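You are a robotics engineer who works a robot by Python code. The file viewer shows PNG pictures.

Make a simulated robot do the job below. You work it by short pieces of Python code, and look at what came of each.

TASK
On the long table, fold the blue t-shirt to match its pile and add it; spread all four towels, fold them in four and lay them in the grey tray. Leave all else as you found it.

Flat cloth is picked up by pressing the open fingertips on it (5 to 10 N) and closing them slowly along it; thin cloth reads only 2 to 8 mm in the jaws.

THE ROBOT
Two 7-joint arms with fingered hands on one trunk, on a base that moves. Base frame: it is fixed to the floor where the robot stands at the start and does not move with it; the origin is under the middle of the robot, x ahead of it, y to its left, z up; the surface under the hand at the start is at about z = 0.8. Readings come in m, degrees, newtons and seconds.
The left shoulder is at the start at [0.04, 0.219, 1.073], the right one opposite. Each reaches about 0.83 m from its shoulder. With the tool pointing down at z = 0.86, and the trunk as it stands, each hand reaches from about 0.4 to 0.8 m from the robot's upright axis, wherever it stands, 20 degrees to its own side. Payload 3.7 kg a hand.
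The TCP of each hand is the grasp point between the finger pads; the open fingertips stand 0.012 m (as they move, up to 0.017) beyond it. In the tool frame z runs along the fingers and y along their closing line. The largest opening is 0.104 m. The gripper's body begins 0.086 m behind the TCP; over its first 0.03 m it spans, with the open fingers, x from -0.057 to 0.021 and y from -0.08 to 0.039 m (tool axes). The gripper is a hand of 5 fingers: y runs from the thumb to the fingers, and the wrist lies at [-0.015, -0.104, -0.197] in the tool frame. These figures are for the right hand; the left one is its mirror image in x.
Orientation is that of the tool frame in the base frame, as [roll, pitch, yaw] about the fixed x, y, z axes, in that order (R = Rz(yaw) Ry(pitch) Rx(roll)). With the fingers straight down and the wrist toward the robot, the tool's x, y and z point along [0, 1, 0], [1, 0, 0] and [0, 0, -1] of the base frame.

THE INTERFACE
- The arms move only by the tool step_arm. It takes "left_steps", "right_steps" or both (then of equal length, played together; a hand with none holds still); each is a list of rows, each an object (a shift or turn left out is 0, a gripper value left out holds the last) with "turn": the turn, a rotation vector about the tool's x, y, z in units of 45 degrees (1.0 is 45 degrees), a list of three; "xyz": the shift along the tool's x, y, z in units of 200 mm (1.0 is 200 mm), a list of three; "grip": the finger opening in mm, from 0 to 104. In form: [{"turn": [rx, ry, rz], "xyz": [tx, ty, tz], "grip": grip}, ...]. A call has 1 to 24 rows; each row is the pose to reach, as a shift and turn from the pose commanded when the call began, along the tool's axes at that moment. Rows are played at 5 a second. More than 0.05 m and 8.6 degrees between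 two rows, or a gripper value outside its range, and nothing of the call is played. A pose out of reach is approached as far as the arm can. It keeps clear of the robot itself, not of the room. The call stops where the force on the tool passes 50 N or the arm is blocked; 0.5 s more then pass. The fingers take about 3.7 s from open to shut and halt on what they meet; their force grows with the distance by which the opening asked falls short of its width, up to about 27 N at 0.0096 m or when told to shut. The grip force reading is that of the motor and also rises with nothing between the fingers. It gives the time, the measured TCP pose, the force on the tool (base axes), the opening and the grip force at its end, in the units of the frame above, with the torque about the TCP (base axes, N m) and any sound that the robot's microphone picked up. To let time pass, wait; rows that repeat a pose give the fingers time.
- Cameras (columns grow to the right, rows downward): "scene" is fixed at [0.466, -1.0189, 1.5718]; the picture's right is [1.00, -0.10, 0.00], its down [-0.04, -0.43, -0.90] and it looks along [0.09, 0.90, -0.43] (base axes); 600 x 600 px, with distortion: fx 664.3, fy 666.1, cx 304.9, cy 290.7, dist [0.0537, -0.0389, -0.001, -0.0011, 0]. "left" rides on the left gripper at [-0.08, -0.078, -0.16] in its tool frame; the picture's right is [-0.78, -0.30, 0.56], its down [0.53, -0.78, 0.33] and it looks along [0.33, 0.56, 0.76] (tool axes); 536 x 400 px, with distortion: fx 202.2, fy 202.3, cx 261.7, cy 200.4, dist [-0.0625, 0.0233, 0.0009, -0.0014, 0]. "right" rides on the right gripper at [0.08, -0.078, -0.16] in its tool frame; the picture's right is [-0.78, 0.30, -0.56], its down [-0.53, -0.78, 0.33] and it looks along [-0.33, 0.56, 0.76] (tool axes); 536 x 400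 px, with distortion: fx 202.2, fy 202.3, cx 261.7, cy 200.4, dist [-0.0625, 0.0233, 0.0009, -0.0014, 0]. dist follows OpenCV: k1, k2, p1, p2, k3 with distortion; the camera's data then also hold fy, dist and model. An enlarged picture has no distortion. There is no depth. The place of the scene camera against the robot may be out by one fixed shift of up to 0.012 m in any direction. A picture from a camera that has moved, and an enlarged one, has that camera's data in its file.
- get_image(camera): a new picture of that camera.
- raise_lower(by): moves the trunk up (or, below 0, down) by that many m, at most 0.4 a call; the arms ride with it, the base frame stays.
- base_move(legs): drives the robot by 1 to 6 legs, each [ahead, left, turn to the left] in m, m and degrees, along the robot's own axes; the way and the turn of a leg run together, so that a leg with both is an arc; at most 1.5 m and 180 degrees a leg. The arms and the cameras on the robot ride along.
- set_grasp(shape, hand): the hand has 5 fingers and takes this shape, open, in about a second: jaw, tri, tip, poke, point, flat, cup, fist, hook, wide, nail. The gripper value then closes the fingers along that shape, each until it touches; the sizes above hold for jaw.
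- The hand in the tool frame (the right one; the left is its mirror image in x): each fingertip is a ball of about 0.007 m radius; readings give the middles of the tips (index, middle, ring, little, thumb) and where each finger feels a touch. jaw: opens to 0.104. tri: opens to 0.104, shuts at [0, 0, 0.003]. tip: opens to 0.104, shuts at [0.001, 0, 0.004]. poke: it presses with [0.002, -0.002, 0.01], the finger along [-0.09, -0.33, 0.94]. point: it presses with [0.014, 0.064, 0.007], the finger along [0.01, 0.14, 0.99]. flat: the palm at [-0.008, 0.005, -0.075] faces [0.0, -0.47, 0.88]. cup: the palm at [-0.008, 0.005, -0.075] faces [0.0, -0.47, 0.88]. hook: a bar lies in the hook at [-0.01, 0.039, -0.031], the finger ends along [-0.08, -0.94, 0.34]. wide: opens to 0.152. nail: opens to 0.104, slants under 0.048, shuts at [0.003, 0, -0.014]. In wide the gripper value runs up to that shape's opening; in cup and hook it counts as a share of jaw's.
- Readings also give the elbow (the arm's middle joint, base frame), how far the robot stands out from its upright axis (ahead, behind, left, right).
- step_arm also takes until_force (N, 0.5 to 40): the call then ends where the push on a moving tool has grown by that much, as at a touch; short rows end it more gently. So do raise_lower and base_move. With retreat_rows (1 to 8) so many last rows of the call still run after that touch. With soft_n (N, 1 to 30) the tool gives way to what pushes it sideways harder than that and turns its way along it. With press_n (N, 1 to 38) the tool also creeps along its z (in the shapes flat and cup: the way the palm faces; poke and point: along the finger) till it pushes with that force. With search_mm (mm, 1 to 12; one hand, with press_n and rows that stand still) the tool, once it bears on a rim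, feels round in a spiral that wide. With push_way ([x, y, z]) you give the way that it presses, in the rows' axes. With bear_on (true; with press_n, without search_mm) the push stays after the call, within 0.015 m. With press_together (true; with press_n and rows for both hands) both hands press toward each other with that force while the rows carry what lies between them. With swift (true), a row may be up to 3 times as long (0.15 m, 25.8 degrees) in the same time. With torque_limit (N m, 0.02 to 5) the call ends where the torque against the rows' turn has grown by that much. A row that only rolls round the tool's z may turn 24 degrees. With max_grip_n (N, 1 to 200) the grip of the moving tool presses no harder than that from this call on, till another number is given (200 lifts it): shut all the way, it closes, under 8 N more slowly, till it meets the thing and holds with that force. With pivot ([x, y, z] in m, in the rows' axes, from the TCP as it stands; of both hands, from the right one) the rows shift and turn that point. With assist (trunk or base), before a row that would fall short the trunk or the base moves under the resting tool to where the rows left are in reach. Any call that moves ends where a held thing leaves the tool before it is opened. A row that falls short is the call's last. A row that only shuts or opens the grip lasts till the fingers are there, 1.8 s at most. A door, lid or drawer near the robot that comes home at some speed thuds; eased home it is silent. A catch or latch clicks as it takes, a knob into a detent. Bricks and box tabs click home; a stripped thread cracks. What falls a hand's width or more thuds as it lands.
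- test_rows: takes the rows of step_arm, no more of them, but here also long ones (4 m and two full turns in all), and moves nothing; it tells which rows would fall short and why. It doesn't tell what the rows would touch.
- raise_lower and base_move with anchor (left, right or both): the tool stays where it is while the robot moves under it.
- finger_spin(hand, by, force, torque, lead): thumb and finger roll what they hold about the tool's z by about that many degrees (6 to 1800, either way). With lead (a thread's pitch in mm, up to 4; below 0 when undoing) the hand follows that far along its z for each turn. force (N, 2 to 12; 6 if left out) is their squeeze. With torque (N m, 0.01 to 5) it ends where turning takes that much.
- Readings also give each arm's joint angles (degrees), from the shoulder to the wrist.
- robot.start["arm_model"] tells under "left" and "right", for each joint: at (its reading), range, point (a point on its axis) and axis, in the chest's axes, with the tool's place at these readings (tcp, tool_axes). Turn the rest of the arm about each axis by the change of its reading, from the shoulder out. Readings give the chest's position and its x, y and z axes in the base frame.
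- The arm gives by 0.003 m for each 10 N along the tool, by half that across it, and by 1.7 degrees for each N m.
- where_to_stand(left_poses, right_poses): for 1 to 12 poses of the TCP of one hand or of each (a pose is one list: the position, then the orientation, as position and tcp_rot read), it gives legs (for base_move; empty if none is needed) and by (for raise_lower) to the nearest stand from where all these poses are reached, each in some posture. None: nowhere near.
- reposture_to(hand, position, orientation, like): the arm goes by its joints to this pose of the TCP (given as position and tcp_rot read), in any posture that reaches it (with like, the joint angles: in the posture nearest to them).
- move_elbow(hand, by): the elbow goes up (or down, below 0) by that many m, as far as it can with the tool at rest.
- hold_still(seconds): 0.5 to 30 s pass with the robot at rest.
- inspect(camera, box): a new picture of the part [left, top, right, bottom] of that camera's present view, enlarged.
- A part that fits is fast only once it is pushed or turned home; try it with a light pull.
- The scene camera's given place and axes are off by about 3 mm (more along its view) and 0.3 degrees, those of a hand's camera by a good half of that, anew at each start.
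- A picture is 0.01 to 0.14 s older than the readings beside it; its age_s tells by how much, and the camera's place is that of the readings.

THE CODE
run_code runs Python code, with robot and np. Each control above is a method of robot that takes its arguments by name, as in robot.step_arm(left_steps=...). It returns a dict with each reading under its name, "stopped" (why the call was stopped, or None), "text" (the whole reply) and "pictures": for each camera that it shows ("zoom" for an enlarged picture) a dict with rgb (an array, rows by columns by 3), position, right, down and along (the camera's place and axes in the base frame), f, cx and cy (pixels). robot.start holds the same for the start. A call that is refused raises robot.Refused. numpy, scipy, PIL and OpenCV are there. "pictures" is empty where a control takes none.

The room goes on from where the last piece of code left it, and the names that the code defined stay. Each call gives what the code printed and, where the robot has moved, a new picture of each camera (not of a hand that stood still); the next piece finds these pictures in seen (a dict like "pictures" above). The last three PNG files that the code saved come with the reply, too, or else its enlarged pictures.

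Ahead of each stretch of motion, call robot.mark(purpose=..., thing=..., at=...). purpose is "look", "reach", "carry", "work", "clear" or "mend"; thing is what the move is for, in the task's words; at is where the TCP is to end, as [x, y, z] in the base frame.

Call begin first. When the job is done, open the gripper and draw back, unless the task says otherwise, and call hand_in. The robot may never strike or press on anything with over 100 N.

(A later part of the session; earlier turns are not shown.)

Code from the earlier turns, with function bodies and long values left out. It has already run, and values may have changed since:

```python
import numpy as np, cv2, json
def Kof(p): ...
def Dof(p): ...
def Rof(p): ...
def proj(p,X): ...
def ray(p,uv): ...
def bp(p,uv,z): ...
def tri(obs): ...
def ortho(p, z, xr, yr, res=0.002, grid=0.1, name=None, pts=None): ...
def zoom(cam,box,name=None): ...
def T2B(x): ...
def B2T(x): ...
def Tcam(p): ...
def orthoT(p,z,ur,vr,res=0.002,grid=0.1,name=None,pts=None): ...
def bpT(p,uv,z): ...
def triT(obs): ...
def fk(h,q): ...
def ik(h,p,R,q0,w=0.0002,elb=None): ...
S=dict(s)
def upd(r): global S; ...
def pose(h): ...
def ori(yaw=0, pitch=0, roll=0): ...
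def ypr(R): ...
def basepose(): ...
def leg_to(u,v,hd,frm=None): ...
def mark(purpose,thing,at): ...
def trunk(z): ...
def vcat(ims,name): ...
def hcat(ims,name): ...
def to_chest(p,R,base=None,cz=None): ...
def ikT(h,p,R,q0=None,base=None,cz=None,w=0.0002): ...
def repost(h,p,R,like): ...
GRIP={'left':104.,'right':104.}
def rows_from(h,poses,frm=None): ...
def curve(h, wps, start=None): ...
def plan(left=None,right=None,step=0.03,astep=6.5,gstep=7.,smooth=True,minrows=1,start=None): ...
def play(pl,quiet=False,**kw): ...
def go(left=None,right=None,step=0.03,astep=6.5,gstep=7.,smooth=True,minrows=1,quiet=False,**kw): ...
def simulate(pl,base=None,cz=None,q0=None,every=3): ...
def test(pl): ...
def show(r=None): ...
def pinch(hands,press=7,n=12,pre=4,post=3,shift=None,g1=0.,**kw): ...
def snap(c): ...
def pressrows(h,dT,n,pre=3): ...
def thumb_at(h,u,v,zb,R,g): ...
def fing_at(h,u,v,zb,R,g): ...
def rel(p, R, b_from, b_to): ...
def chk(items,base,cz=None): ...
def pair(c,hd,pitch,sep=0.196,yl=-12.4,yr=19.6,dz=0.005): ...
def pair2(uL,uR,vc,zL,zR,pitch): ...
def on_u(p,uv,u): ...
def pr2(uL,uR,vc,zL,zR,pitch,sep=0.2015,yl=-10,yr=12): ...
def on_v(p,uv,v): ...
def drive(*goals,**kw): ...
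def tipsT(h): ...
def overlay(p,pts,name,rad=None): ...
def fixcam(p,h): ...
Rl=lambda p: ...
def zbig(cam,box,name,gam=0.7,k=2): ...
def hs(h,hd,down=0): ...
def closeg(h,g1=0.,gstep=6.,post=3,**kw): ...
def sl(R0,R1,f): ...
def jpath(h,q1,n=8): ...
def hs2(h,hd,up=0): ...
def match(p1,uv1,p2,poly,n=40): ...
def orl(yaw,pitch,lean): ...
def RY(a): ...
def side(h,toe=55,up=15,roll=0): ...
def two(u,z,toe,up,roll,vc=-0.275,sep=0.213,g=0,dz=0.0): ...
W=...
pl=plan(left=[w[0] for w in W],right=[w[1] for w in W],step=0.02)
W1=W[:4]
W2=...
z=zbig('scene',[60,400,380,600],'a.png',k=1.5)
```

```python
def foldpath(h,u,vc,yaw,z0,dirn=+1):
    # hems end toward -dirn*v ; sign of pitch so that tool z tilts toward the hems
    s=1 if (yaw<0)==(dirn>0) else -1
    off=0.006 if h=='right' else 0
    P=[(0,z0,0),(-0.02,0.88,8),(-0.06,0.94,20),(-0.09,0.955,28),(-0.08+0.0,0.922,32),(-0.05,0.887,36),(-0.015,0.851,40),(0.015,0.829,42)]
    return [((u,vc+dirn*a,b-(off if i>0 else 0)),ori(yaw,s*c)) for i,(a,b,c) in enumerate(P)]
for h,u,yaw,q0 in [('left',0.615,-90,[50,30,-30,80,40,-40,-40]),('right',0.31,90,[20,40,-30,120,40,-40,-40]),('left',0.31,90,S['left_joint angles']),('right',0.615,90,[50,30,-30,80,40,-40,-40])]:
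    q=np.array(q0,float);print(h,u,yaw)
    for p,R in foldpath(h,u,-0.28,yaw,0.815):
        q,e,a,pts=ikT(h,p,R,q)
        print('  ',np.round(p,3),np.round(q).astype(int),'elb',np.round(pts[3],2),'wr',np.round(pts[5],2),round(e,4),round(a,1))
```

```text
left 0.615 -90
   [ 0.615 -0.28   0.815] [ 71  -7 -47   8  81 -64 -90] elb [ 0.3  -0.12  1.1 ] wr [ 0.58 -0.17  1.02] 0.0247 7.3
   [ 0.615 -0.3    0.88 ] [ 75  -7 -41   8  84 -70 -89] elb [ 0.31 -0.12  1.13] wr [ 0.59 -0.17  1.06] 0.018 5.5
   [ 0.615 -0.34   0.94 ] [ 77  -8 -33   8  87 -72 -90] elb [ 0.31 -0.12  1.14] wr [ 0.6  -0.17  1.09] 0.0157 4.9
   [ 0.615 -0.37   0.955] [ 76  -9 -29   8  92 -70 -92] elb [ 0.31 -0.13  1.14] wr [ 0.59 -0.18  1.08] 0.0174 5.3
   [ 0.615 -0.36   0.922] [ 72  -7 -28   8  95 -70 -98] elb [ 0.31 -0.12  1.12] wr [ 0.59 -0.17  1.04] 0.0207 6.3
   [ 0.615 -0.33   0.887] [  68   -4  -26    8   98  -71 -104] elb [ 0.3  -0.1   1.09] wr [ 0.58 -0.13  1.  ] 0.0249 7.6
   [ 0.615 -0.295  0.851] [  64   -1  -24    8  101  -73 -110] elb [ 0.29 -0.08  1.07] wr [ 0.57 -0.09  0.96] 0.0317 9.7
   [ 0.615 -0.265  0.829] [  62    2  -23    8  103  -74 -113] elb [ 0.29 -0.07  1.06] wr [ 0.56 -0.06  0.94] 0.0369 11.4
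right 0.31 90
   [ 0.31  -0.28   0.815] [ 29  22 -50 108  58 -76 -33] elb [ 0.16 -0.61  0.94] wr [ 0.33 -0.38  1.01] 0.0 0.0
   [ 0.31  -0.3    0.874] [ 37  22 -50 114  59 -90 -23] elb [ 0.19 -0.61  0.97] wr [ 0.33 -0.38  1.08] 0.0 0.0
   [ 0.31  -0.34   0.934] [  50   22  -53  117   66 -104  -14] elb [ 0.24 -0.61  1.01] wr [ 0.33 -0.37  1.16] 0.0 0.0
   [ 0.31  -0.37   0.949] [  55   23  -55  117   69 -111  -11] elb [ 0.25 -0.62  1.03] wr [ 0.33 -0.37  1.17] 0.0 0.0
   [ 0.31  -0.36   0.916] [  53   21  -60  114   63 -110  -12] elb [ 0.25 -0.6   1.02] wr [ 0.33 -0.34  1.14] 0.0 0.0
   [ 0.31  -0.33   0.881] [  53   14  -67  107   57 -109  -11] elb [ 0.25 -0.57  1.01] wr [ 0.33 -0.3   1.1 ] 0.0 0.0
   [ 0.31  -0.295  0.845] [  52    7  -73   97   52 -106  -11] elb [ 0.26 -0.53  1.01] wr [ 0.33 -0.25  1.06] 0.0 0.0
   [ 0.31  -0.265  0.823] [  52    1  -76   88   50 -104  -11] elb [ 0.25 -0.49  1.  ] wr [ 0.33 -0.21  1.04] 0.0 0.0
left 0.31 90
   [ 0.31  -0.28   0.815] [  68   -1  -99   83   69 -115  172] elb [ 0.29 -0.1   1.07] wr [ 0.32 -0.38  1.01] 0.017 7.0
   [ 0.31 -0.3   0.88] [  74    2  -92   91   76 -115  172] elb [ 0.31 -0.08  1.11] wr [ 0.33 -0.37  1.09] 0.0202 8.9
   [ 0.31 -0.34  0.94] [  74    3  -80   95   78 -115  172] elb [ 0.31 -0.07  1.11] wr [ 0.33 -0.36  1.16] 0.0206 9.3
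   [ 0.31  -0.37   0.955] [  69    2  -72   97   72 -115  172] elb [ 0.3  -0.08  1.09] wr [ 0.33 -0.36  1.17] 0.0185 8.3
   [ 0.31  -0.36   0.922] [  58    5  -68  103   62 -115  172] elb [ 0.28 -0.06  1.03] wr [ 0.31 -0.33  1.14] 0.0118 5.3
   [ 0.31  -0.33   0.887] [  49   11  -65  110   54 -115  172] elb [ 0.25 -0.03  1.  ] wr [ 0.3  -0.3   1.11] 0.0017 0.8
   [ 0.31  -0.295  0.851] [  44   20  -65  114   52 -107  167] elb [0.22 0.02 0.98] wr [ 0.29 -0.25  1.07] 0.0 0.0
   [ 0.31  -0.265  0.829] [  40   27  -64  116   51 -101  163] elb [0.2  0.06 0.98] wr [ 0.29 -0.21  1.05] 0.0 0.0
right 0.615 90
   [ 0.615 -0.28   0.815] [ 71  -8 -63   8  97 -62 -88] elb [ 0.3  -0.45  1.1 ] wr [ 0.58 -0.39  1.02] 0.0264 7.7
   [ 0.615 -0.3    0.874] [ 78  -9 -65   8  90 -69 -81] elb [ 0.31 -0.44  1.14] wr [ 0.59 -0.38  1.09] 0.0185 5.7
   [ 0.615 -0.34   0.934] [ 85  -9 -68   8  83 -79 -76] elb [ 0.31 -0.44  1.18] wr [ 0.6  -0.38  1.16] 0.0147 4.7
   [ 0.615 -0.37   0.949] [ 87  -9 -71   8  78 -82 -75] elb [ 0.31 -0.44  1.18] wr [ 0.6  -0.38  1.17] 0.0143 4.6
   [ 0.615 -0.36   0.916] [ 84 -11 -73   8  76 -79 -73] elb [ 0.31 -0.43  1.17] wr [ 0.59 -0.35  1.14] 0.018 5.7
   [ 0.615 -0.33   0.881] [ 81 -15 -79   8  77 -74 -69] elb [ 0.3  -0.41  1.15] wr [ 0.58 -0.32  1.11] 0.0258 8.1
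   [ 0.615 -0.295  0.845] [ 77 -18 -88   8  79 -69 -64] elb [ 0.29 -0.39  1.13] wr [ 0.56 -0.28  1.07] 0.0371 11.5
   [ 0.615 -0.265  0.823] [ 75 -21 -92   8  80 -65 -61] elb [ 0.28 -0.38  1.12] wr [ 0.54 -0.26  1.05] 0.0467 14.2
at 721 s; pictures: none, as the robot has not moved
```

```python
for b in [(0.03,-0.29,0),(-0.02,-0.27,-20),(-0.01,-0.29,-15),(0.0,-0.22,-25)]:
  print('BASE',b)
  for h,u,yaw,q0 in [('left',0.61,-90,[50,30,-30,80,40,-40,-40]),('right',0.31,90,[20,40,-30,120,40,-40,-40])]:
    q=np.array(q0,float)
    for i,(p,R) in enumerate(foldpath(h,u,-0.28,yaw,0.815)):
        q,e,a,pts=ikT(h,p,R,q,b)
        if i in (0,3,5,7): print('  ',h[0],np.round(p,3),np.round(q).astype(int),'elb',np.round(pts[3],2),'wr',np.round(pts[5],2),round(e,4),round(a,1))
```

```text
BASE (0.03, -0.29, 0)
   l [ 0.61  -0.28   0.815] [ 57  -1 -34  35  63 -77 -75] elb [ 0.35 -0.09  1.04] wr [ 0.62 -0.18  1.01] 0.0 0.0
   l [ 0.61  -0.37   0.955] [ 57  -4 -21  45  77 -79 -72] elb [ 0.35 -0.1   1.04] wr [ 0.62 -0.19  1.08] 0.0 0.0
   l [ 0.61  -0.33   0.887] [ 54  -2 -15  33  84 -80 -91] elb [ 0.34 -0.08  1.02] wr [ 0.62 -0.13  0.99] 0.0 0.0
   l [ 0.61  -0.265  0.829] [  59    2   -8    8   88  -84 -114] elb [ 0.35 -0.06  1.05] wr [ 0.61 -0.06  0.91] 0.0064 2.0
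   r [ 0.31  -0.28   0.815] [ 23  27 -54 121  51 -75 -25] elb [ 0.19 -0.63  0.93] wr [ 0.33 -0.38  1.01] 0.0 0.0
   r [ 0.31  -0.37   0.949] [  51   23  -56  131   70 -114    0] elb [ 0.31 -0.62  1.02] wr [ 0.33 -0.37  1.17] 0.0 0.0
   r [ 0.31  -0.33   0.881] [  49   15  -70  120   56 -112    0] elb [ 0.31 -0.57  1.  ] wr [ 0.33 -0.3   1.1 ] 0.0 0.0
   r [ 0.31  -0.265  0.823] [  48    2  -80  101   49 -108   -1] elb [ 0.31 -0.5   0.98] wr [ 0.33 -0.21  1.04] 0.0 0.0
BASE (-0.02, -0.27, -20)
   l [ 0.61  -0.28   0.815] [ 51  23 -34  50  74 -74 -67] elb [ 0.36 -0.05  1.02] wr [ 0.62 -0.18  1.01] 0.0 0.0
   l [ 0.61  -0.37   0.955] [ 52  20 -22  57  88 -73 -65] elb [ 0.36 -0.07  1.03] wr [ 0.62 -0.19  1.08] 0.0 0.0
   l [ 0.61  -0.33   0.887] [ 45  20 -15  48  97 -74 -84] elb [ 0.34 -0.05  1.  ] wr [ 0.62 -0.13  0.99] 0.0 0.0
   l [ 0.61  -0.265  0.829] [  48   22   -9   23  103  -84 -107] elb [ 0.35 -0.05  1.01] wr [ 0.62 -0.06  0.91] 0.0 0.0
   r [ 0.31  -0.28   0.815] [ 34   7 -59  97  60 -81 -44] elb [ 0.11 -0.57  0.94] wr [ 0.33 -0.38  1.01] 0.0 0.0
   r [ 0.31  -0.37   0.949] [  58    6  -61  106   66 -112  -24] elb [ 0.2  -0.59  1.03] wr [ 0.33 -0.37  1.17] 0.0 0.0
   r [ 0.31  -0.33   0.881] [  55   -2  -73   97   55 -108  -23] elb [ 0.2  -0.55  1.02] wr [ 0.33 -0.3   1.1 ] 0.0 0.0
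   r [ 0.31  -0.265  0.823] [  53  -15  -83   79   49 -102  -21] elb [ 0.21 -0.48  1.02] wr [ 0.33 -0.21  1.04] 0.0 0.0
BASE (-0.01, -0.29, -15)
   l [ 0.61  -0.28   0.815] [ 53  19 -36  47  73 -75 -69] elb [ 0.35 -0.06  1.03] wr [ 0.62 -0.18  1.01] 0.0 0.0
   l [ 0.61  -0.37   0.955] [ 54  16 -23  55  88 -75 -67] elb [ 0.36 -0.08  1.03] wr [ 0.62 -0.19  1.08] 0.0 0.0
   l [ 0.61  -0.33   0.887] [ 48  17 -16  45  96 -76 -86] elb [ 0.34 -0.07  1.  ] wr [ 0.62 -0.13  0.99] 0.0 0.0
   l [ 0.61  -0.265  0.829] [  57   17  -12    8  101  -87 -115] elb [ 0.37 -0.07  1.05] wr [ 0.62 -0.06  0.91] 0.0005 0.1
   r [ 0.31  -0.28   0.815] [ 33  11 -60 102  58 -79 -38] elb [ 0.14 -0.6   0.94] wr [ 0.33 -0.38  1.01] 0.0 0.0
   r [ 0.31  -0.37   0.949] [  57    8  -61  111   67 -111  -17] elb [ 0.23 -0.61  1.03] wr [ 0.33 -0.37  1.17] 0.0 0.0
   r [ 0.31  -0.33   0.881] [  55    1  -74  101   56 -108  -16] elb [ 0.23 -0.56  1.02] wr [ 0.33 -0.3   1.1 ] 0.0 0.0
   r [ 0.31  -0.265  0.823] [  52  -13  -83   82   49 -103  -16] elb [ 0.23 -0.49  1.01] wr [ 0.33 -0.21  1.04] 0.0 0.0
BASE (0.0, -0.22, -25)
   l [ 0.61  -0.28   0.815] [ 46  28 -35  61  73 -71 -56] elb [ 0.39 -0.01  1.01] wr [ 0.62 -0.18  1.01] 0.0 0.0
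   l [ 0.61  -0.37   0.955] [ 48  23 -23  68  87 -67 -57] elb [ 0.39 -0.03  1.01] wr [ 0.62 -0.19  1.08] 0.0 0.0
   l [ 0.61  -0.33   0.887] [ 38  23 -15  61  96 -67 -76] elb [ 0.36 -0.01  0.97] wr [ 0.62 -0.13  0.99] 0.0 0.0
   l [ 0.61  -0.265  0.829] [ 33  25  -7  48 105 -75 -95] elb [0.34 0.01 0.96] wr [ 0.62 -0.06  0.91] 0.0 0.0
   r [ 0.31  -0.28   0.815] [ 35  11 -59 100  65 -82 -49] elb [ 0.1  -0.56  0.94] wr [ 0.33 -0.38  1.01] 0.0 0.0
   r [ 0.31  -0.37   0.949] [  58   10  -61  109   69 -111  -29] elb [ 0.18 -0.58  1.04] wr [ 0.33 -0.37  1.17] 0.0 0.0
   r [ 0.31  -0.33   0.881] [  55    3  -73  102   57 -108  -26] elb [ 0.18 -0.54  1.02] wr [ 0.33 -0.3   1.1 ] 0.0 0.0
   r [ 0.31  -0.265  0.823] [  51   -9  -84   88   49 -104  -24] elb [ 0.2  -0.47  1.  ] wr [ 0.33 -0.21  1.04] 0.0 0.0
at 721 s; pictures: none, as the robot has not moved
```

```python
mark('clear','yellow towel',(0.32,-0.275,0.92))
GRIP['left']=8.;GRIP['right']=5.
pL,RLc=pose('left');pR,RRc=pose('right')
L=[(pL+[0,0.002,0.001],RLc,22),(pL+[0,0.025,0.002],RLc,26),(pL+[0.0,0.05,0.012],RLc,30),((0.32,-0.11,0.93),side('left',62,0,82),40)]
R_=[(pR+[0,-0.002,0.001],RRc,22),(pR+[0,-0.025,0.002],RRc,26),(pR+[0.0,-0.05,0.012],RRc,30),((0.32,-0.44,0.93),side('right',62,0,82),40)]
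r=go(left=L,right=R_,step=0.016,gstep=4.5,max_grip_n=200)
s1=snap('scene')
A=orthoT(fixcam(s1,'left'),0.801,(0.2,0.8),(-0.5,0.0),0.001,0.05)
B=orthoT(seen['left'],0.801,(0.2,0.8),(-0.5,0.0),0.001,0.05)
C=orthoT(seen['right'],0.794,(0.2,0.8),(-0.5,0.0),0.001,0.05)
hcat([A,B,C],'a.png')
```

```text
| stops so far: 1
L [ 0.3205 -0.111   0.9304] [ 75.4 -61.  -16.7] F [-0.1 -0.8 -1.2] open 0.0395 gf 0.0 q [ 10  52 -11 128  75 -91 131] elb [0.06 0.17 1.01]
R [ 0.3203 -0.4403  0.9297] [-75.9 -60.9  16. ] F [ 0.8  2.8 -1.9] open 0.0378 gf 0.1 q [ 15  46 -17 130  69 -95 136] elb [ 0.08 -0.74  0.98]
t 725.2 base [-0.039 -0.291  0.   ] chest z 1.1954 out [0.38, 0.32, 0.55, 0.52]
at 725 s; pictures: scene, right, left, a.png
```

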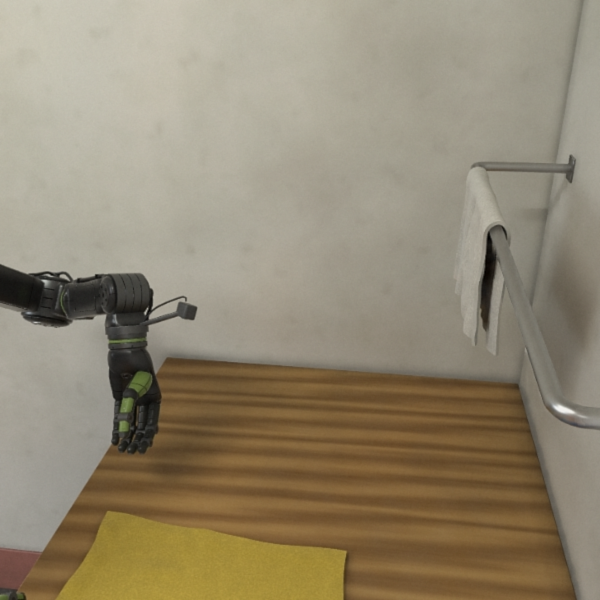

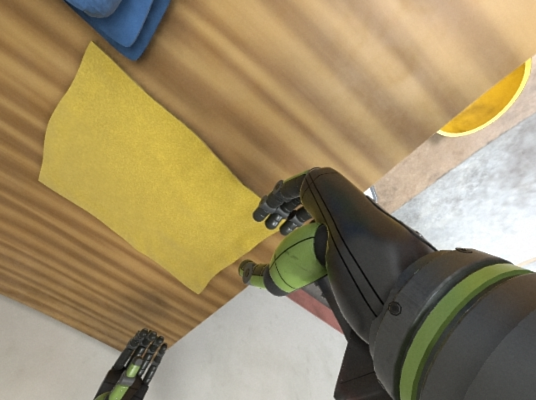

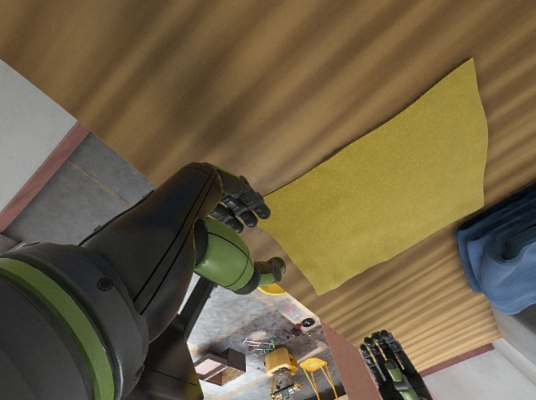

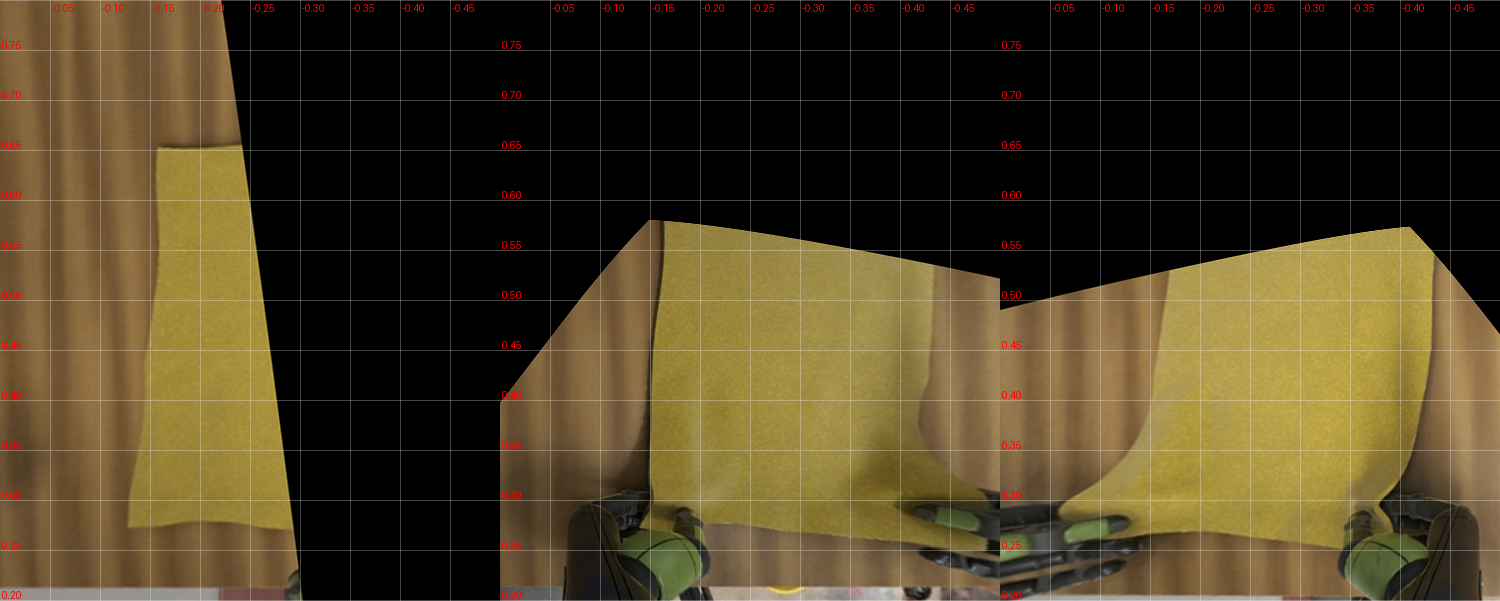

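```python
B=orthoT(seen['left'],0.801,(0.2,0.8),(-0.5,0.0),0.001,0.05)
C=orthoT(seen['right'],0.794,(0.2,0.8),(-0.5,0.0),0.001,0.05)
hcat([A,B,C],'a.png')
print(bpT(seen['left'],np.array([[473,57],[483,209],[318,295],[264,196]]),0.801))
print(bpT(seen['right'],np.array([[39,179],[93,40],[199,294]]),0.794))
```

```text
[[ 0.6553 -0.1625  0.801 ]
 [ 0.6245 -0.4472  0.801 ]
 [ 0.2568 -0.4026  0.801 ]
 [ 0.3201 -0.1333  0.801 ]]
[[ 0.6395 -0.1709  0.794 ]
 [ 0.6149 -0.4442  0.794 ]
 [ 0.2641 -0.1298  0.794 ]]
at 725 s; pictures: a.png
```

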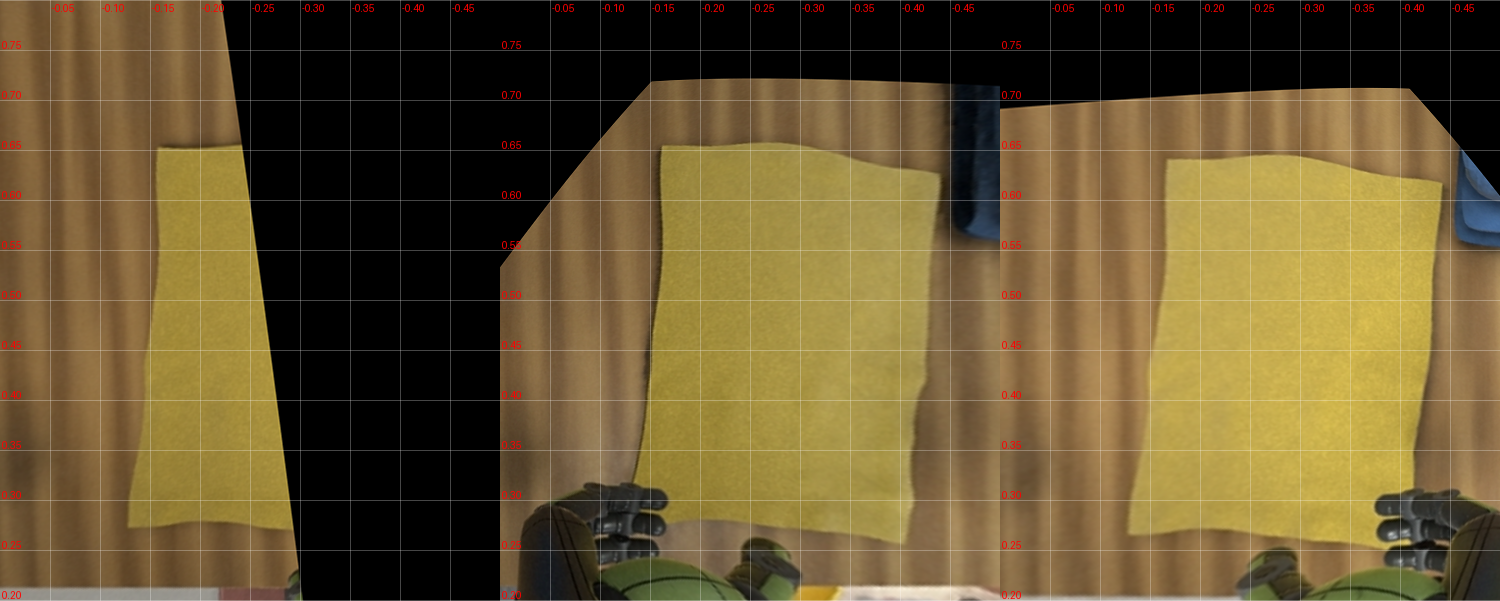

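```python
mark('reach','yellow towel',(0.607,-0.302,0.85))
r=drive((0.0,-0.255,-20))
RLf=ori(-94.7,0);RRf=ori(85.3,0)
pL,RLc=pose('left');pR,RRc=pose('right')
L=[((0.50,-0.2,0.935),ori(-10,-8),50),((0.59,-0.27,0.90),ori(-70,-2),58),((0.607,-0.302,0.855),RLf,58)]
R_=[((0.34,-0.43,0.935),ori(-15,-8),50),((0.315,-0.31,0.90),ori(55,-2),58),((0.301,-0.271,0.85),RRf,58)]
pl=plan(left=L,right=R_,step=0.03,astep=7.5)
simulate(pl);test(pl)
```

```text
| stops so far: 1
L [ 0.3996 -0.2082  0.9302] [ 55.7 -60.9 -16.6] F [-0.5 -0.8 -1.1] open 0.0395 gf 0.2 q [ 10  52 -11 128  75 -91 131] elb [0.25 0.15 1.01]
R [ 0.2872 -0.5187  0.9298] [-95.1 -61.   16.9] F [ 1.3  2.6 -2. ] open 0.0378 gf 0.0 q [ 15  46 -17 130  69 -94 136] elb [-0.04 -0.72  0.98]
t 726.9 base [  0.002  -0.26  -20.   ] chest z 1.1954 out [0.38, 0.32, 0.55, 0.52]
l 0 [ 0.403 -0.207  0.931] [ 12  53 -13 128  74 -92 129] elb [0.26 0.15 1.01] 
l 3 [ 0.413 -0.205  0.932] [ 19  52 -17 127  71 -96 121] elb [0.28 0.14 1.01] 
l 6 [ 0.426 -0.203  0.933] [ 26  52 -23 125  67 -99 111] elb [0.3  0.13 1.02] 
l 9 [ 0.443 -0.201  0.934] [  33   51  -29  123   62 -102   99] elb [0.32 0.12 1.03] 
l 12 [ 0.465 -0.2    0.935] [  39   50  -36  122   54 -102   84] elb [0.33 0.1  1.04] 
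l 15 [ 0.49  -0.2    0.935] [ 44  49 -43 122  46 -99  67] elb [0.35 0.1  1.05] 
l 18 [ 0.519 -0.206  0.933] [ 46  51 -45 117  47 -87  47] elb [0.35 0.1  1.06] 
l 21 [ 0.552 -0.229  0.923] [ 48  48 -46 106  55 -75  21] elb [0.36 0.09 1.06] 
l 24 [ 0.579 -0.256  0.909] [ 50  43 -46  93  64 -70  -4] elb [0.37 0.06 1.05] 
l 27 [ 0.593 -0.275  0.896] [ 52  38 -46  82  73 -70 -26] elb [0.38 0.03 1.05] 
l 30 [ 0.602 -0.289  0.876] [ 54  32 -46  71  78 -71 -43] elb [0.39 0.   1.04] 
l 33 [ 0.607 -0.302  0.855] [ 56  27 -47  59  82 -74 -59] elb [ 0.39 -0.03  1.04] 
r 0 [ 0.291 -0.517  0.93 ] [ 17  46 -18 130  69 -95 133] elb [-0.03 -0.72  0.99] 
r 3 [ 0.303 -0.511  0.932] [ 24  44 -25 128  65 -99 125] elb [-0.   -0.72  0.99] 
r 6 [ 0.314 -0.502  0.933] [  32   41  -32  127   61 -102  116] elb [ 0.03 -0.72  1.  ] 
r 9 [ 0.326 -0.487  0.934] [  39   37  -41  126   55 -105  105] elb [ 0.07 -0.71  1.01] 
r 12 [ 0.335 -0.466  0.935] [  47   33  -51  126   48 -107   92] elb [ 0.11 -0.7   1.02] 
r 15 [ 0.34  -0.441  0.935] [  54   28  -62  127   41 -108   80] elb [ 0.14 -0.68  1.03] 
r 18 [ 0.338 -0.409  0.933] [ 56  27 -68 129  40 -99  64] elb [ 0.15 -0.68  1.04] 
r 21 [ 0.33  -0.367  0.923] [ 56  26 -71 128  43 -87  47] elb [ 0.15 -0.68  1.04] 
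r 24 [ 0.32 -0.33  0.91] [ 56  25 -75 125  48 -77  29] elb [ 0.16 -0.67  1.04] 
r 27 [ 0.313 -0.303  0.895] [ 56  23 -77 121  55 -69  12] elb [ 0.17 -0.66  1.03] 
r 30 [ 0.307 -0.285  0.874] [ 56  21 -80 115  63 -64  -5] elb [ 0.17 -0.65  1.03] 
r 33 [ 0.301 -0.271  0.85 ] [ 55  18 -82 109  70 -62 -21] elb [ 0.18 -0.64  1.02] 
right hand would fall short: row 23, 24 (row 23: joint 6, 7 at its end (1 is at the shoulder); short by 0.006 m and 137.0 degrees; another posture of the arm reaches the last pose; with assist the robot looks for a place from which the rows are in reach)
left fingertips at the last pose, as now bent (base frame): [[0.505, -0.461, 0.851], [0.521, -0.466, 0.851], [0.537, -0.472, 0.855], [0.55, -0.478, 0.867], [0.528, -0.411, 0.852]]
right fingertips at the last pose, as now bent (base frame): [[0.232, -0.307, 0.845], [0.248, -0.312, 0.845], [0.264, -0.318, 0.848], [0.279, -0.32, 0.861], [0.221, -0.361, 0.846]]
at 727 s; pictures: scene, right, left
```

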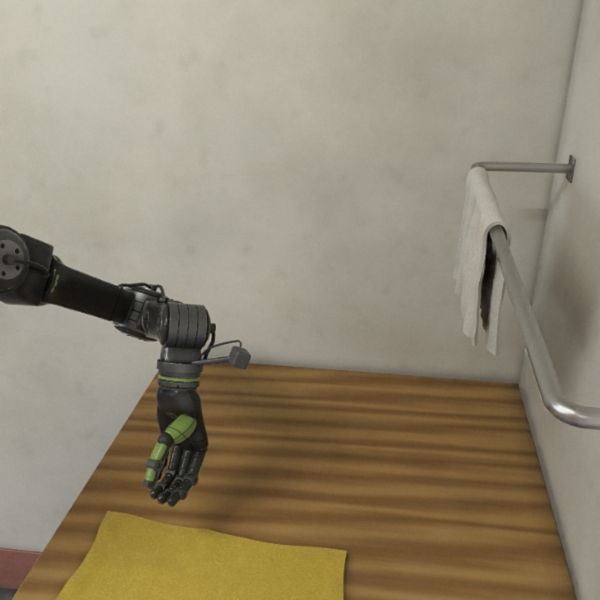

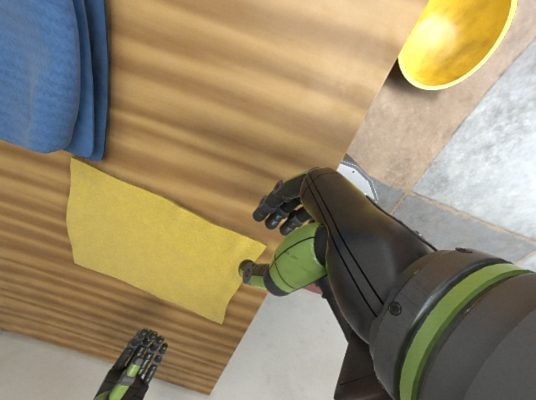

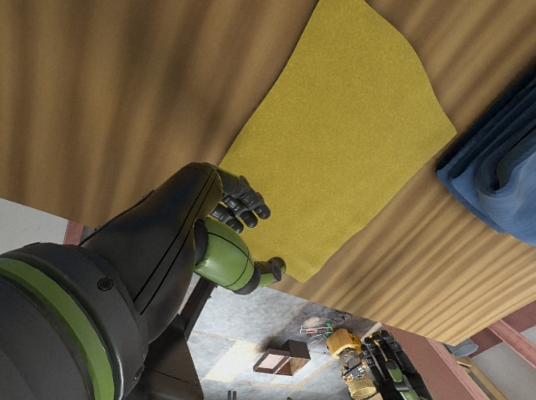

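```python
r=play(pl)
B=orthoT(snap('left'),0.801,(0.2,0.8),(-0.5,0.0),0.001,0.05,pts=None)
C=orthoT(snap('right'),0.794,(0.2,0.8),(-0.5,0.0),0.001,0.05)
hcat([B,C],'a.png')
print(tipsT('left'),tipsT('right'))
```

```text
| stops so far: 1
L [ 0.6072 -0.3024  0.8559] [-94.7   0.1   0.1] F [0.  0.3 0.3] open 0.0563 gf 0.0 q [ 57  28 -50  60  85 -72 -59] elb [ 0.39 -0.02  1.05]
R [ 0.3002 -0.2718  0.8501] [85.8 -0.  -0.2] F [1.8 0.2 1.5] open 0.0563 gf 0.0 q [ 61  18 -88 110  72 -56 -18] elb [ 0.19 -0.65  1.05]
t 735.1 base [  0.002  -0.26  -20.   ] chest z 1.1949 out [0.65, 0.32, 0.43, 0.35]
[[ 0.5981 -0.3376  0.852 ]
 [ 0.6156 -0.3389  0.8525]
 [ 0.6324 -0.3408  0.8564]
 [ 0.6462 -0.3438  0.8683]
 [ 0.6104 -0.2656  0.8527]] [[ 0.296  -0.2367  0.846 ]
 [ 0.3142 -0.2377  0.846 ]
 [ 0.3305 -0.2376  0.8509]
 [ 0.3455 -0.2357  0.8625]
 [ 0.297  -0.3083  0.8479]]
at 735 s; pictures: scene, right, left, a.png
```

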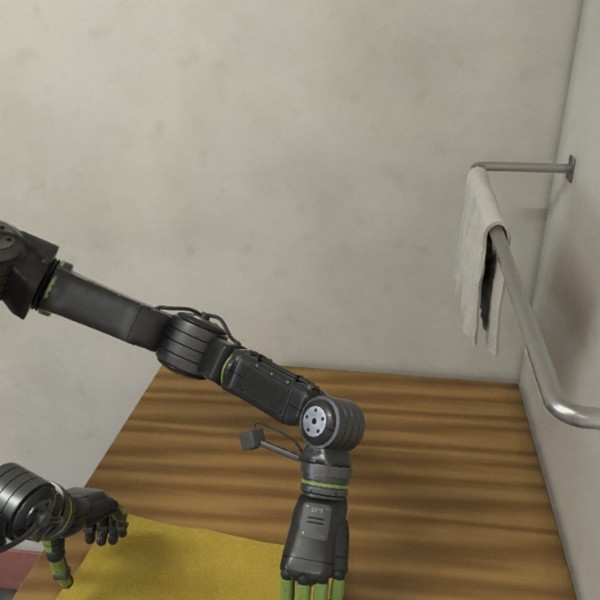

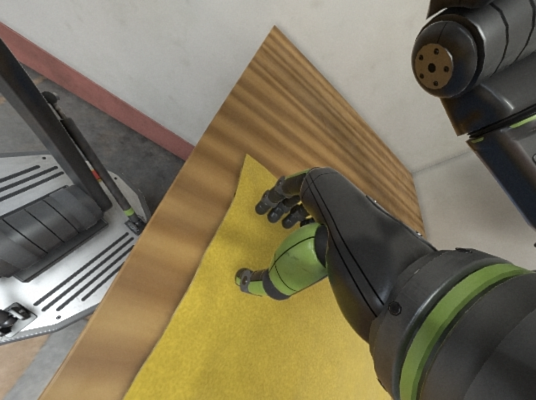

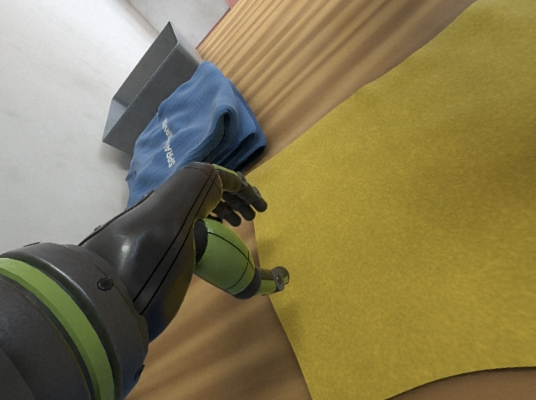

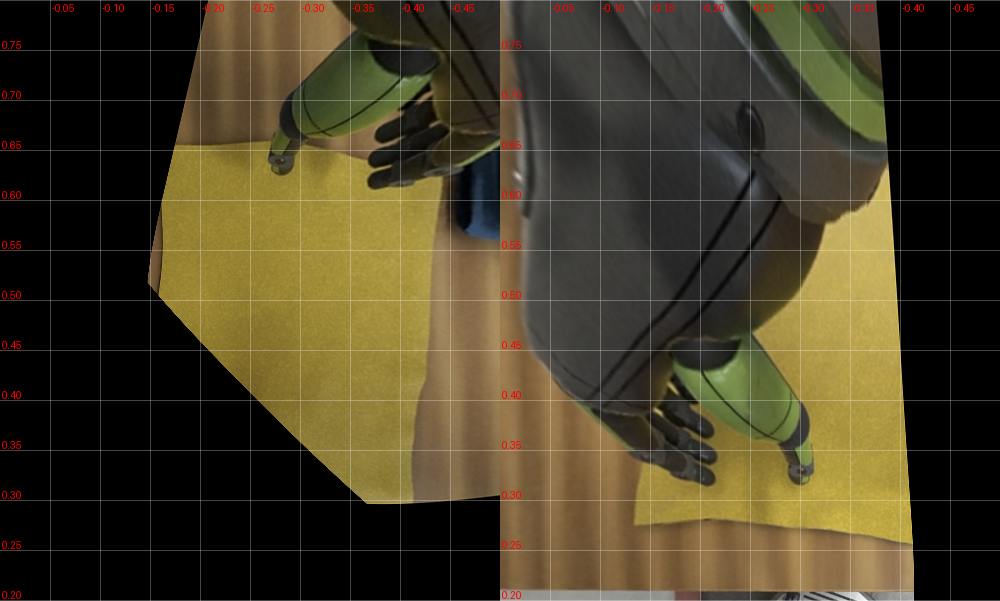

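```python
mark('reach','yellow towel',(0.607,-0.302,0.815))
r=go(left=[((0.607,-0.302,0.819),RLf,58)],right=[((0.306,-0.273,0.812),RRf,58)],step=0.012,quiet=True)
r=pinch(['left','right'],press=7,n=11,max_grip_n=14)
zl=zbig('left',[180,130,380,330],'a.png',k=1.2);zr=zbig('right',[160,130,360,330],'b.png',k=1.2)
```

```text
| left_mean force: [-0.5, -0.37, 6.1]
  | right_mean force: [2.01, 0.14, 6.11]
  | stops so far: 1
L [ 0.6073 -0.3039  0.8105] [-94.7   0.4   0.3] F [-0.4 -0.7  7.3] open 0.0123 gf 14.4 q [ 54  25 -49  53  84 -69 -65] elb [ 0.38 -0.04  1.03]
R [ 0.3061 -0.2723  0.807 ] [85.3  0.3  0.1] F [1.7 0.8 5.9] open 0.014 gf 13.9 q [ 58  18 -91 104  72 -52 -23] elb [ 0.18 -0.64  1.03]
t 743.4 base [  0.002  -0.26  -20.   ] chest z 1.195 out [0.65, 0.32, 0.42, 0.35]
at 743 s; pictures: scene, right, left, a.png, b.png
```

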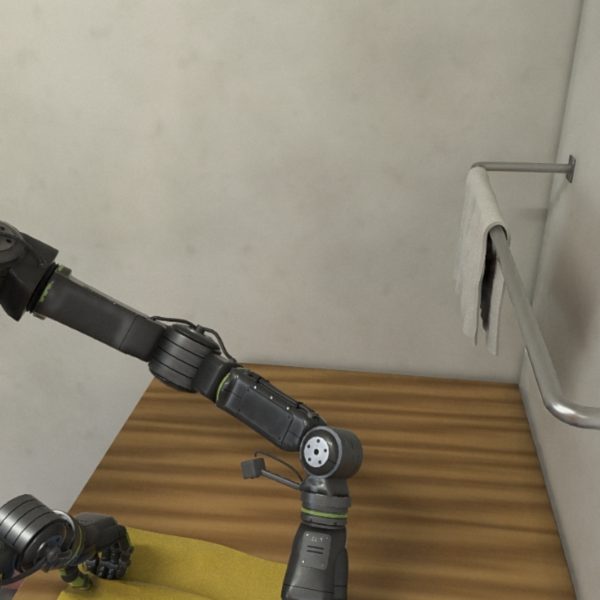

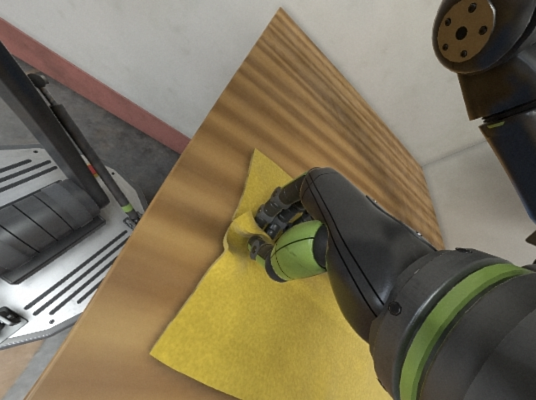

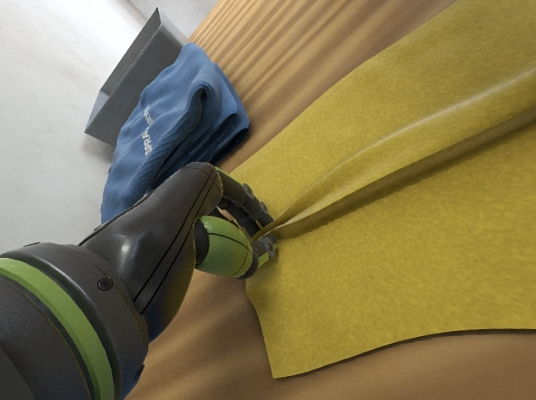

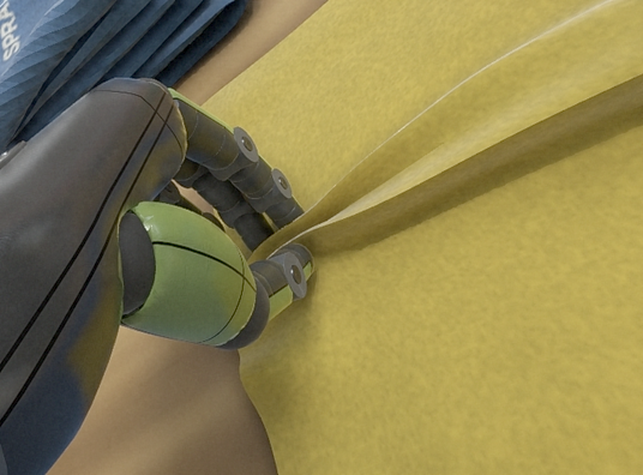

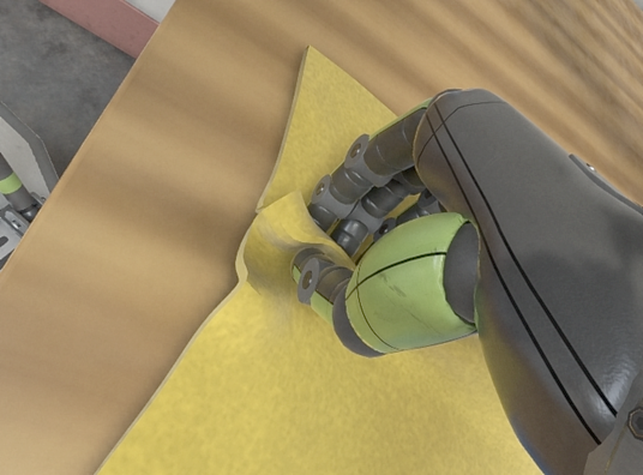

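```python
show();print(GRIP)
pl0=snap('left');pr0=snap('right')
B=orthoT(pl0,0.801,(0.2,0.8),(-0.5,0.0),0.001,0.05)
C=orthoT(pr0,0.794,(0.2,0.8),(-0.5,0.0),0.001,0.05)
hcat([B,C],'a.png')
print(bpT(pr0,np.array([[255,149],[150,353]]),0.794),bpT(pl0,np.array([[274,378]]),0.801))
```

```text
L [ 0.6073 -0.3039  0.8105] [-94.7   0.4   0.3] F [-0.4 -0.7  7.3] open 0.0123 gf 14.4 q [ 54  25 -49  53  84 -69 -65] elb [ 0.38 -0.04  1.03]
R [ 0.3061 -0.2723  0.807 ] [85.3  0.3  0.1] F [1.7 0.8 5.9] open 0.014 gf 13.9 q [ 58  18 -91 104  72 -52 -23] elb [ 0.18 -0.64  1.03]
t 743.4 base [  0.002  -0.26  -20.   ] chest z 1.195 out [0.65, 0.32, 0.42, 0.35]
{'left': 0.0, 'right': 0.0}
[[ 0.2781 -0.1608  0.794 ]
 [ 0.2567 -0.3755  0.794 ]] [[ 0.6544 -0.2041  0.801 ]]
at 743 s; pictures: a.png
```

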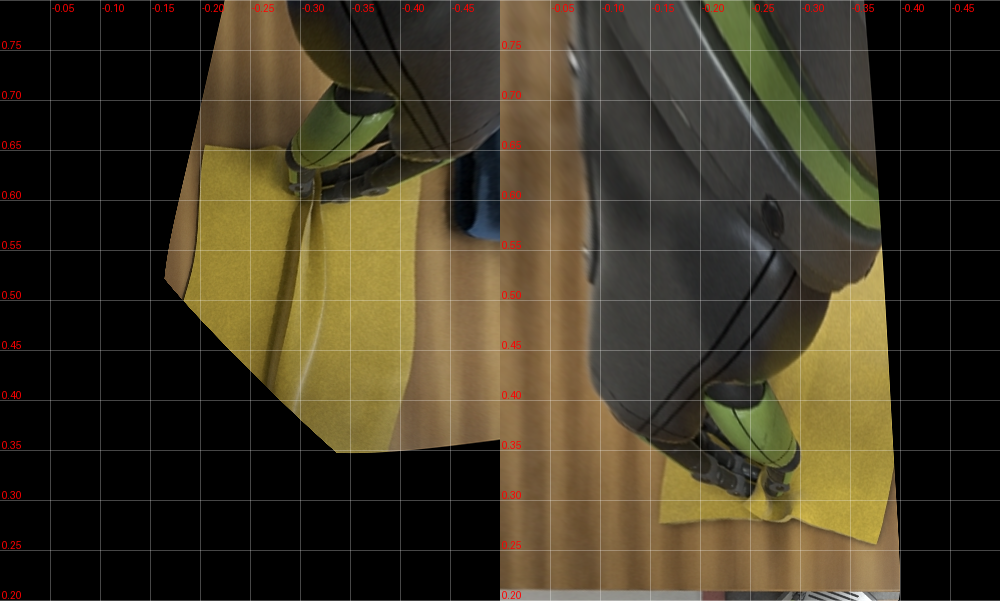

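```python
mark('work','yellow towel',(0.457,-0.245,0.829))
L=[((0.608,-0.31,0.865),ori(-94,5),0),((0.609,-0.33,0.93),ori(-92,17),0),((0.61,-0.35,0.958),ori(-90,26),0)]
R_=[((0.305,-0.283,0.86),ori(86,-4),0),((0.304,-0.32,0.924),ori(88,-12),0),((0.303,-0.35,0.952),ori(90,-20),0)]
pl=plan(left=L,right=R_,step=0.02);simulate(pl,every=4)
r=play(pl)
zl=zbig('left',[180,100,536,400],'a.png',k=1.4);zr=zbig('right',[100,100,400,400],'b.png',k=1.4)
```

```text
l 0 [ 0.607 -0.305  0.824] [ 54  26 -48  55  85 -69 -64] elb [ 0.39 -0.03  1.04] 
l 4 [ 0.609 -0.32   0.904] [ 55  30 -43  63  91 -71 -59] elb [ 0.39 -0.01  1.05] 
l 8 [ 0.61  -0.35   0.958] [ 52  29 -35  67  98 -66 -59] elb [ 0.38 -0.01  1.04] 
r 0 [ 0.306 -0.274  0.82 ] [ 59  18 -91 105  72 -54 -22] elb [ 0.19 -0.64  1.04] 
r 4 [ 0.304 -0.302  0.899] [ 71  18 -87 112  79 -66 -15] elb [ 0.21 -0.65  1.1 ] 
r 8 [ 0.303 -0.35   0.952] [ 81  18 -85 114  87 -79 -15] elb [ 0.22 -0.66  1.15] 
  | stops so far: 1
L [ 0.6102 -0.3495  0.9534] [-89.9  25.6  -0.7] F [-3.   0.3 -0.2] open 0.0109 gf 13.6 q [ 52  28 -34  66  97 -67 -59] elb [ 0.38 -0.01  1.03]
R [ 0.3028 -0.3504  0.9498] [ 90.1 -20.4   0.3] F [4.3 0.2 0.9] open 0.0095 gf 13.6 q [ 80  18 -84 114  86 -80 -15] elb [ 0.22 -0.66  1.14]
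t 745.7 base [  0.002  -0.26  -20.   ] chest z 1.1952 out [0.66, 0.32, 0.44, 0.35]
at 746 s; pictures: scene, right, left, a.png, b.png
```

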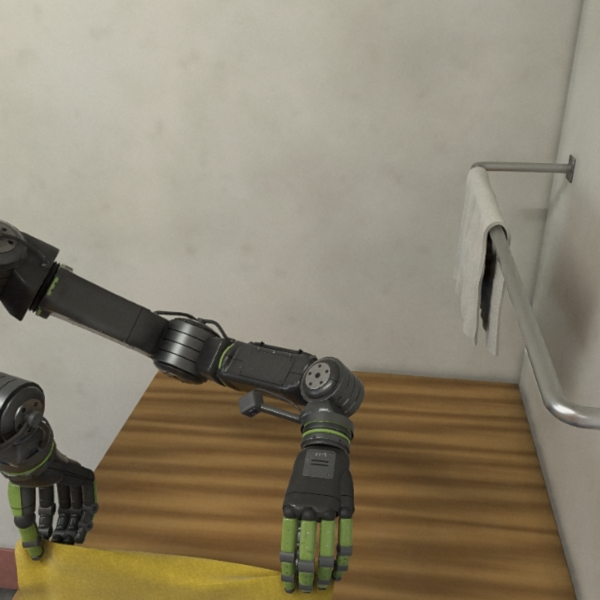

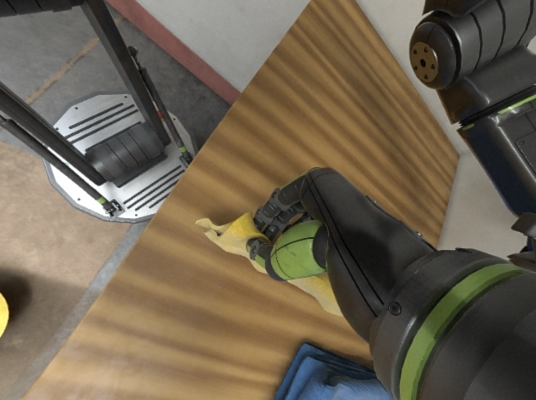

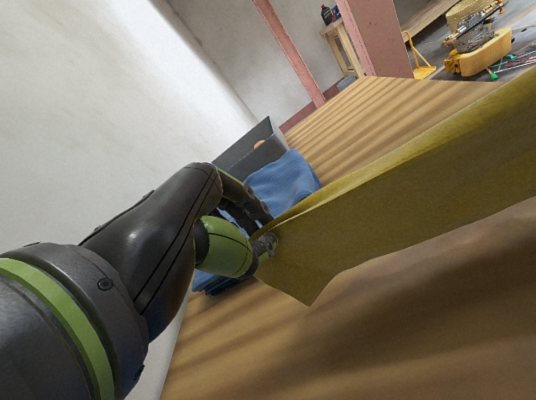

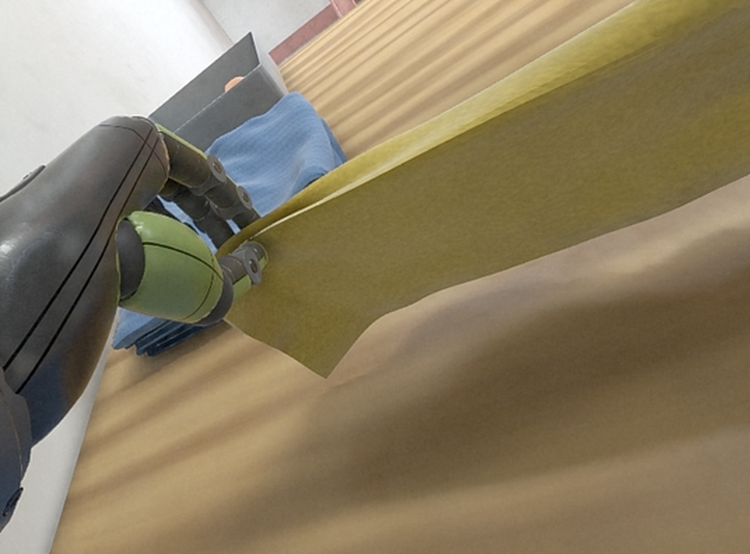

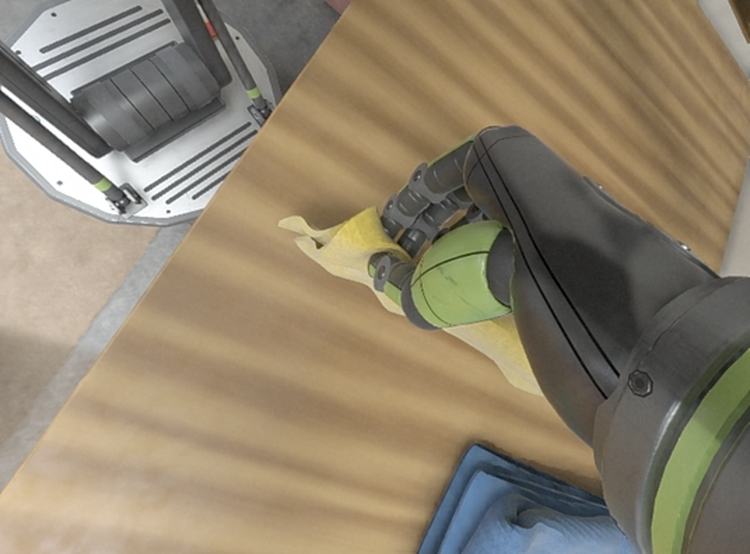

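```python
P=[(0.012,0.922,31),(0.042,0.887,36),(0.077,0.851,40),(0.107,0.829,42)]
L=[((0.609,-0.35+a,b),ori(-90,c),0) for a,b,c in P]
R_=[((0.305,-0.35+a,b-0.006),ori(90,-(c-4)),0) for a,b,c in P]
pl=plan(left=L,right=R_,step=0.016);simulate(pl,every=4)
r=play(pl)
zl=zbig('left',[180,100,536,400],'a.png',k=1.4);zr=zbig('right',[100,100,400,400],'b.png',k=1.4)
```

```text
l 0 [ 0.61  -0.347  0.944] [ 50  28 -33  66  98 -66 -62] elb [ 0.38 -0.01  1.03] 
l 4 [ 0.609 -0.313  0.893] [ 41  28 -25  60 106 -67 -79] elb [ 0.35 -0.    0.99] 
l 8 [ 0.609 -0.261  0.842] [ 38  28 -19  46 113 -75 -96] elb [0.34 0.   0.98] 
l 10 [ 0.609 -0.243  0.829] [  38   28  -18   41  115  -78 -101] elb [0.34 0.   0.99] 
r 0 [ 0.304 -0.348  0.94 ] [ 80  16 -86 113  85 -80 -14] elb [ 0.23 -0.65  1.14] 
r 4 [ 0.305 -0.313  0.887] [ 77   4 -94 105  77 -82  -9] elb [ 0.26 -0.59  1.12] 
r 8 [ 0.305 -0.261  0.836] [  73   -9 -101   91   73  -82   -7] elb [ 0.27 -0.51  1.1 ] 
r 10 [ 0.305 -0.243  0.823] [  70  -13 -102   86   71  -83   -7] elb [ 0.27 -0.49  1.09] 
  | stops so far: 1
L [ 0.6097 -0.2426  0.8286] [-90.   41.6   0.3] F [-1.   0.2 -0.1] open 0.0112 gf 14.1 q [  38   29  -20   42  116  -77 -100] elb [0.34 0.01 0.99]
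R [ 0.306  -0.2422  0.8233] [ 89.9 -37.6  -0.1] F [2.2 0.6 0.9] open 0.0095 gf 13.9 q [ 61 -12 -93  86  61 -92 -11] elb [ 0.24 -0.49  1.05]
t 750.8 base [  0.002  -0.26  -20.   ] chest z 1.1957 out [0.62, 0.32, 0.48, 0.28]
at 751 s; pictures: scene, right, left, a.png, b.png
```

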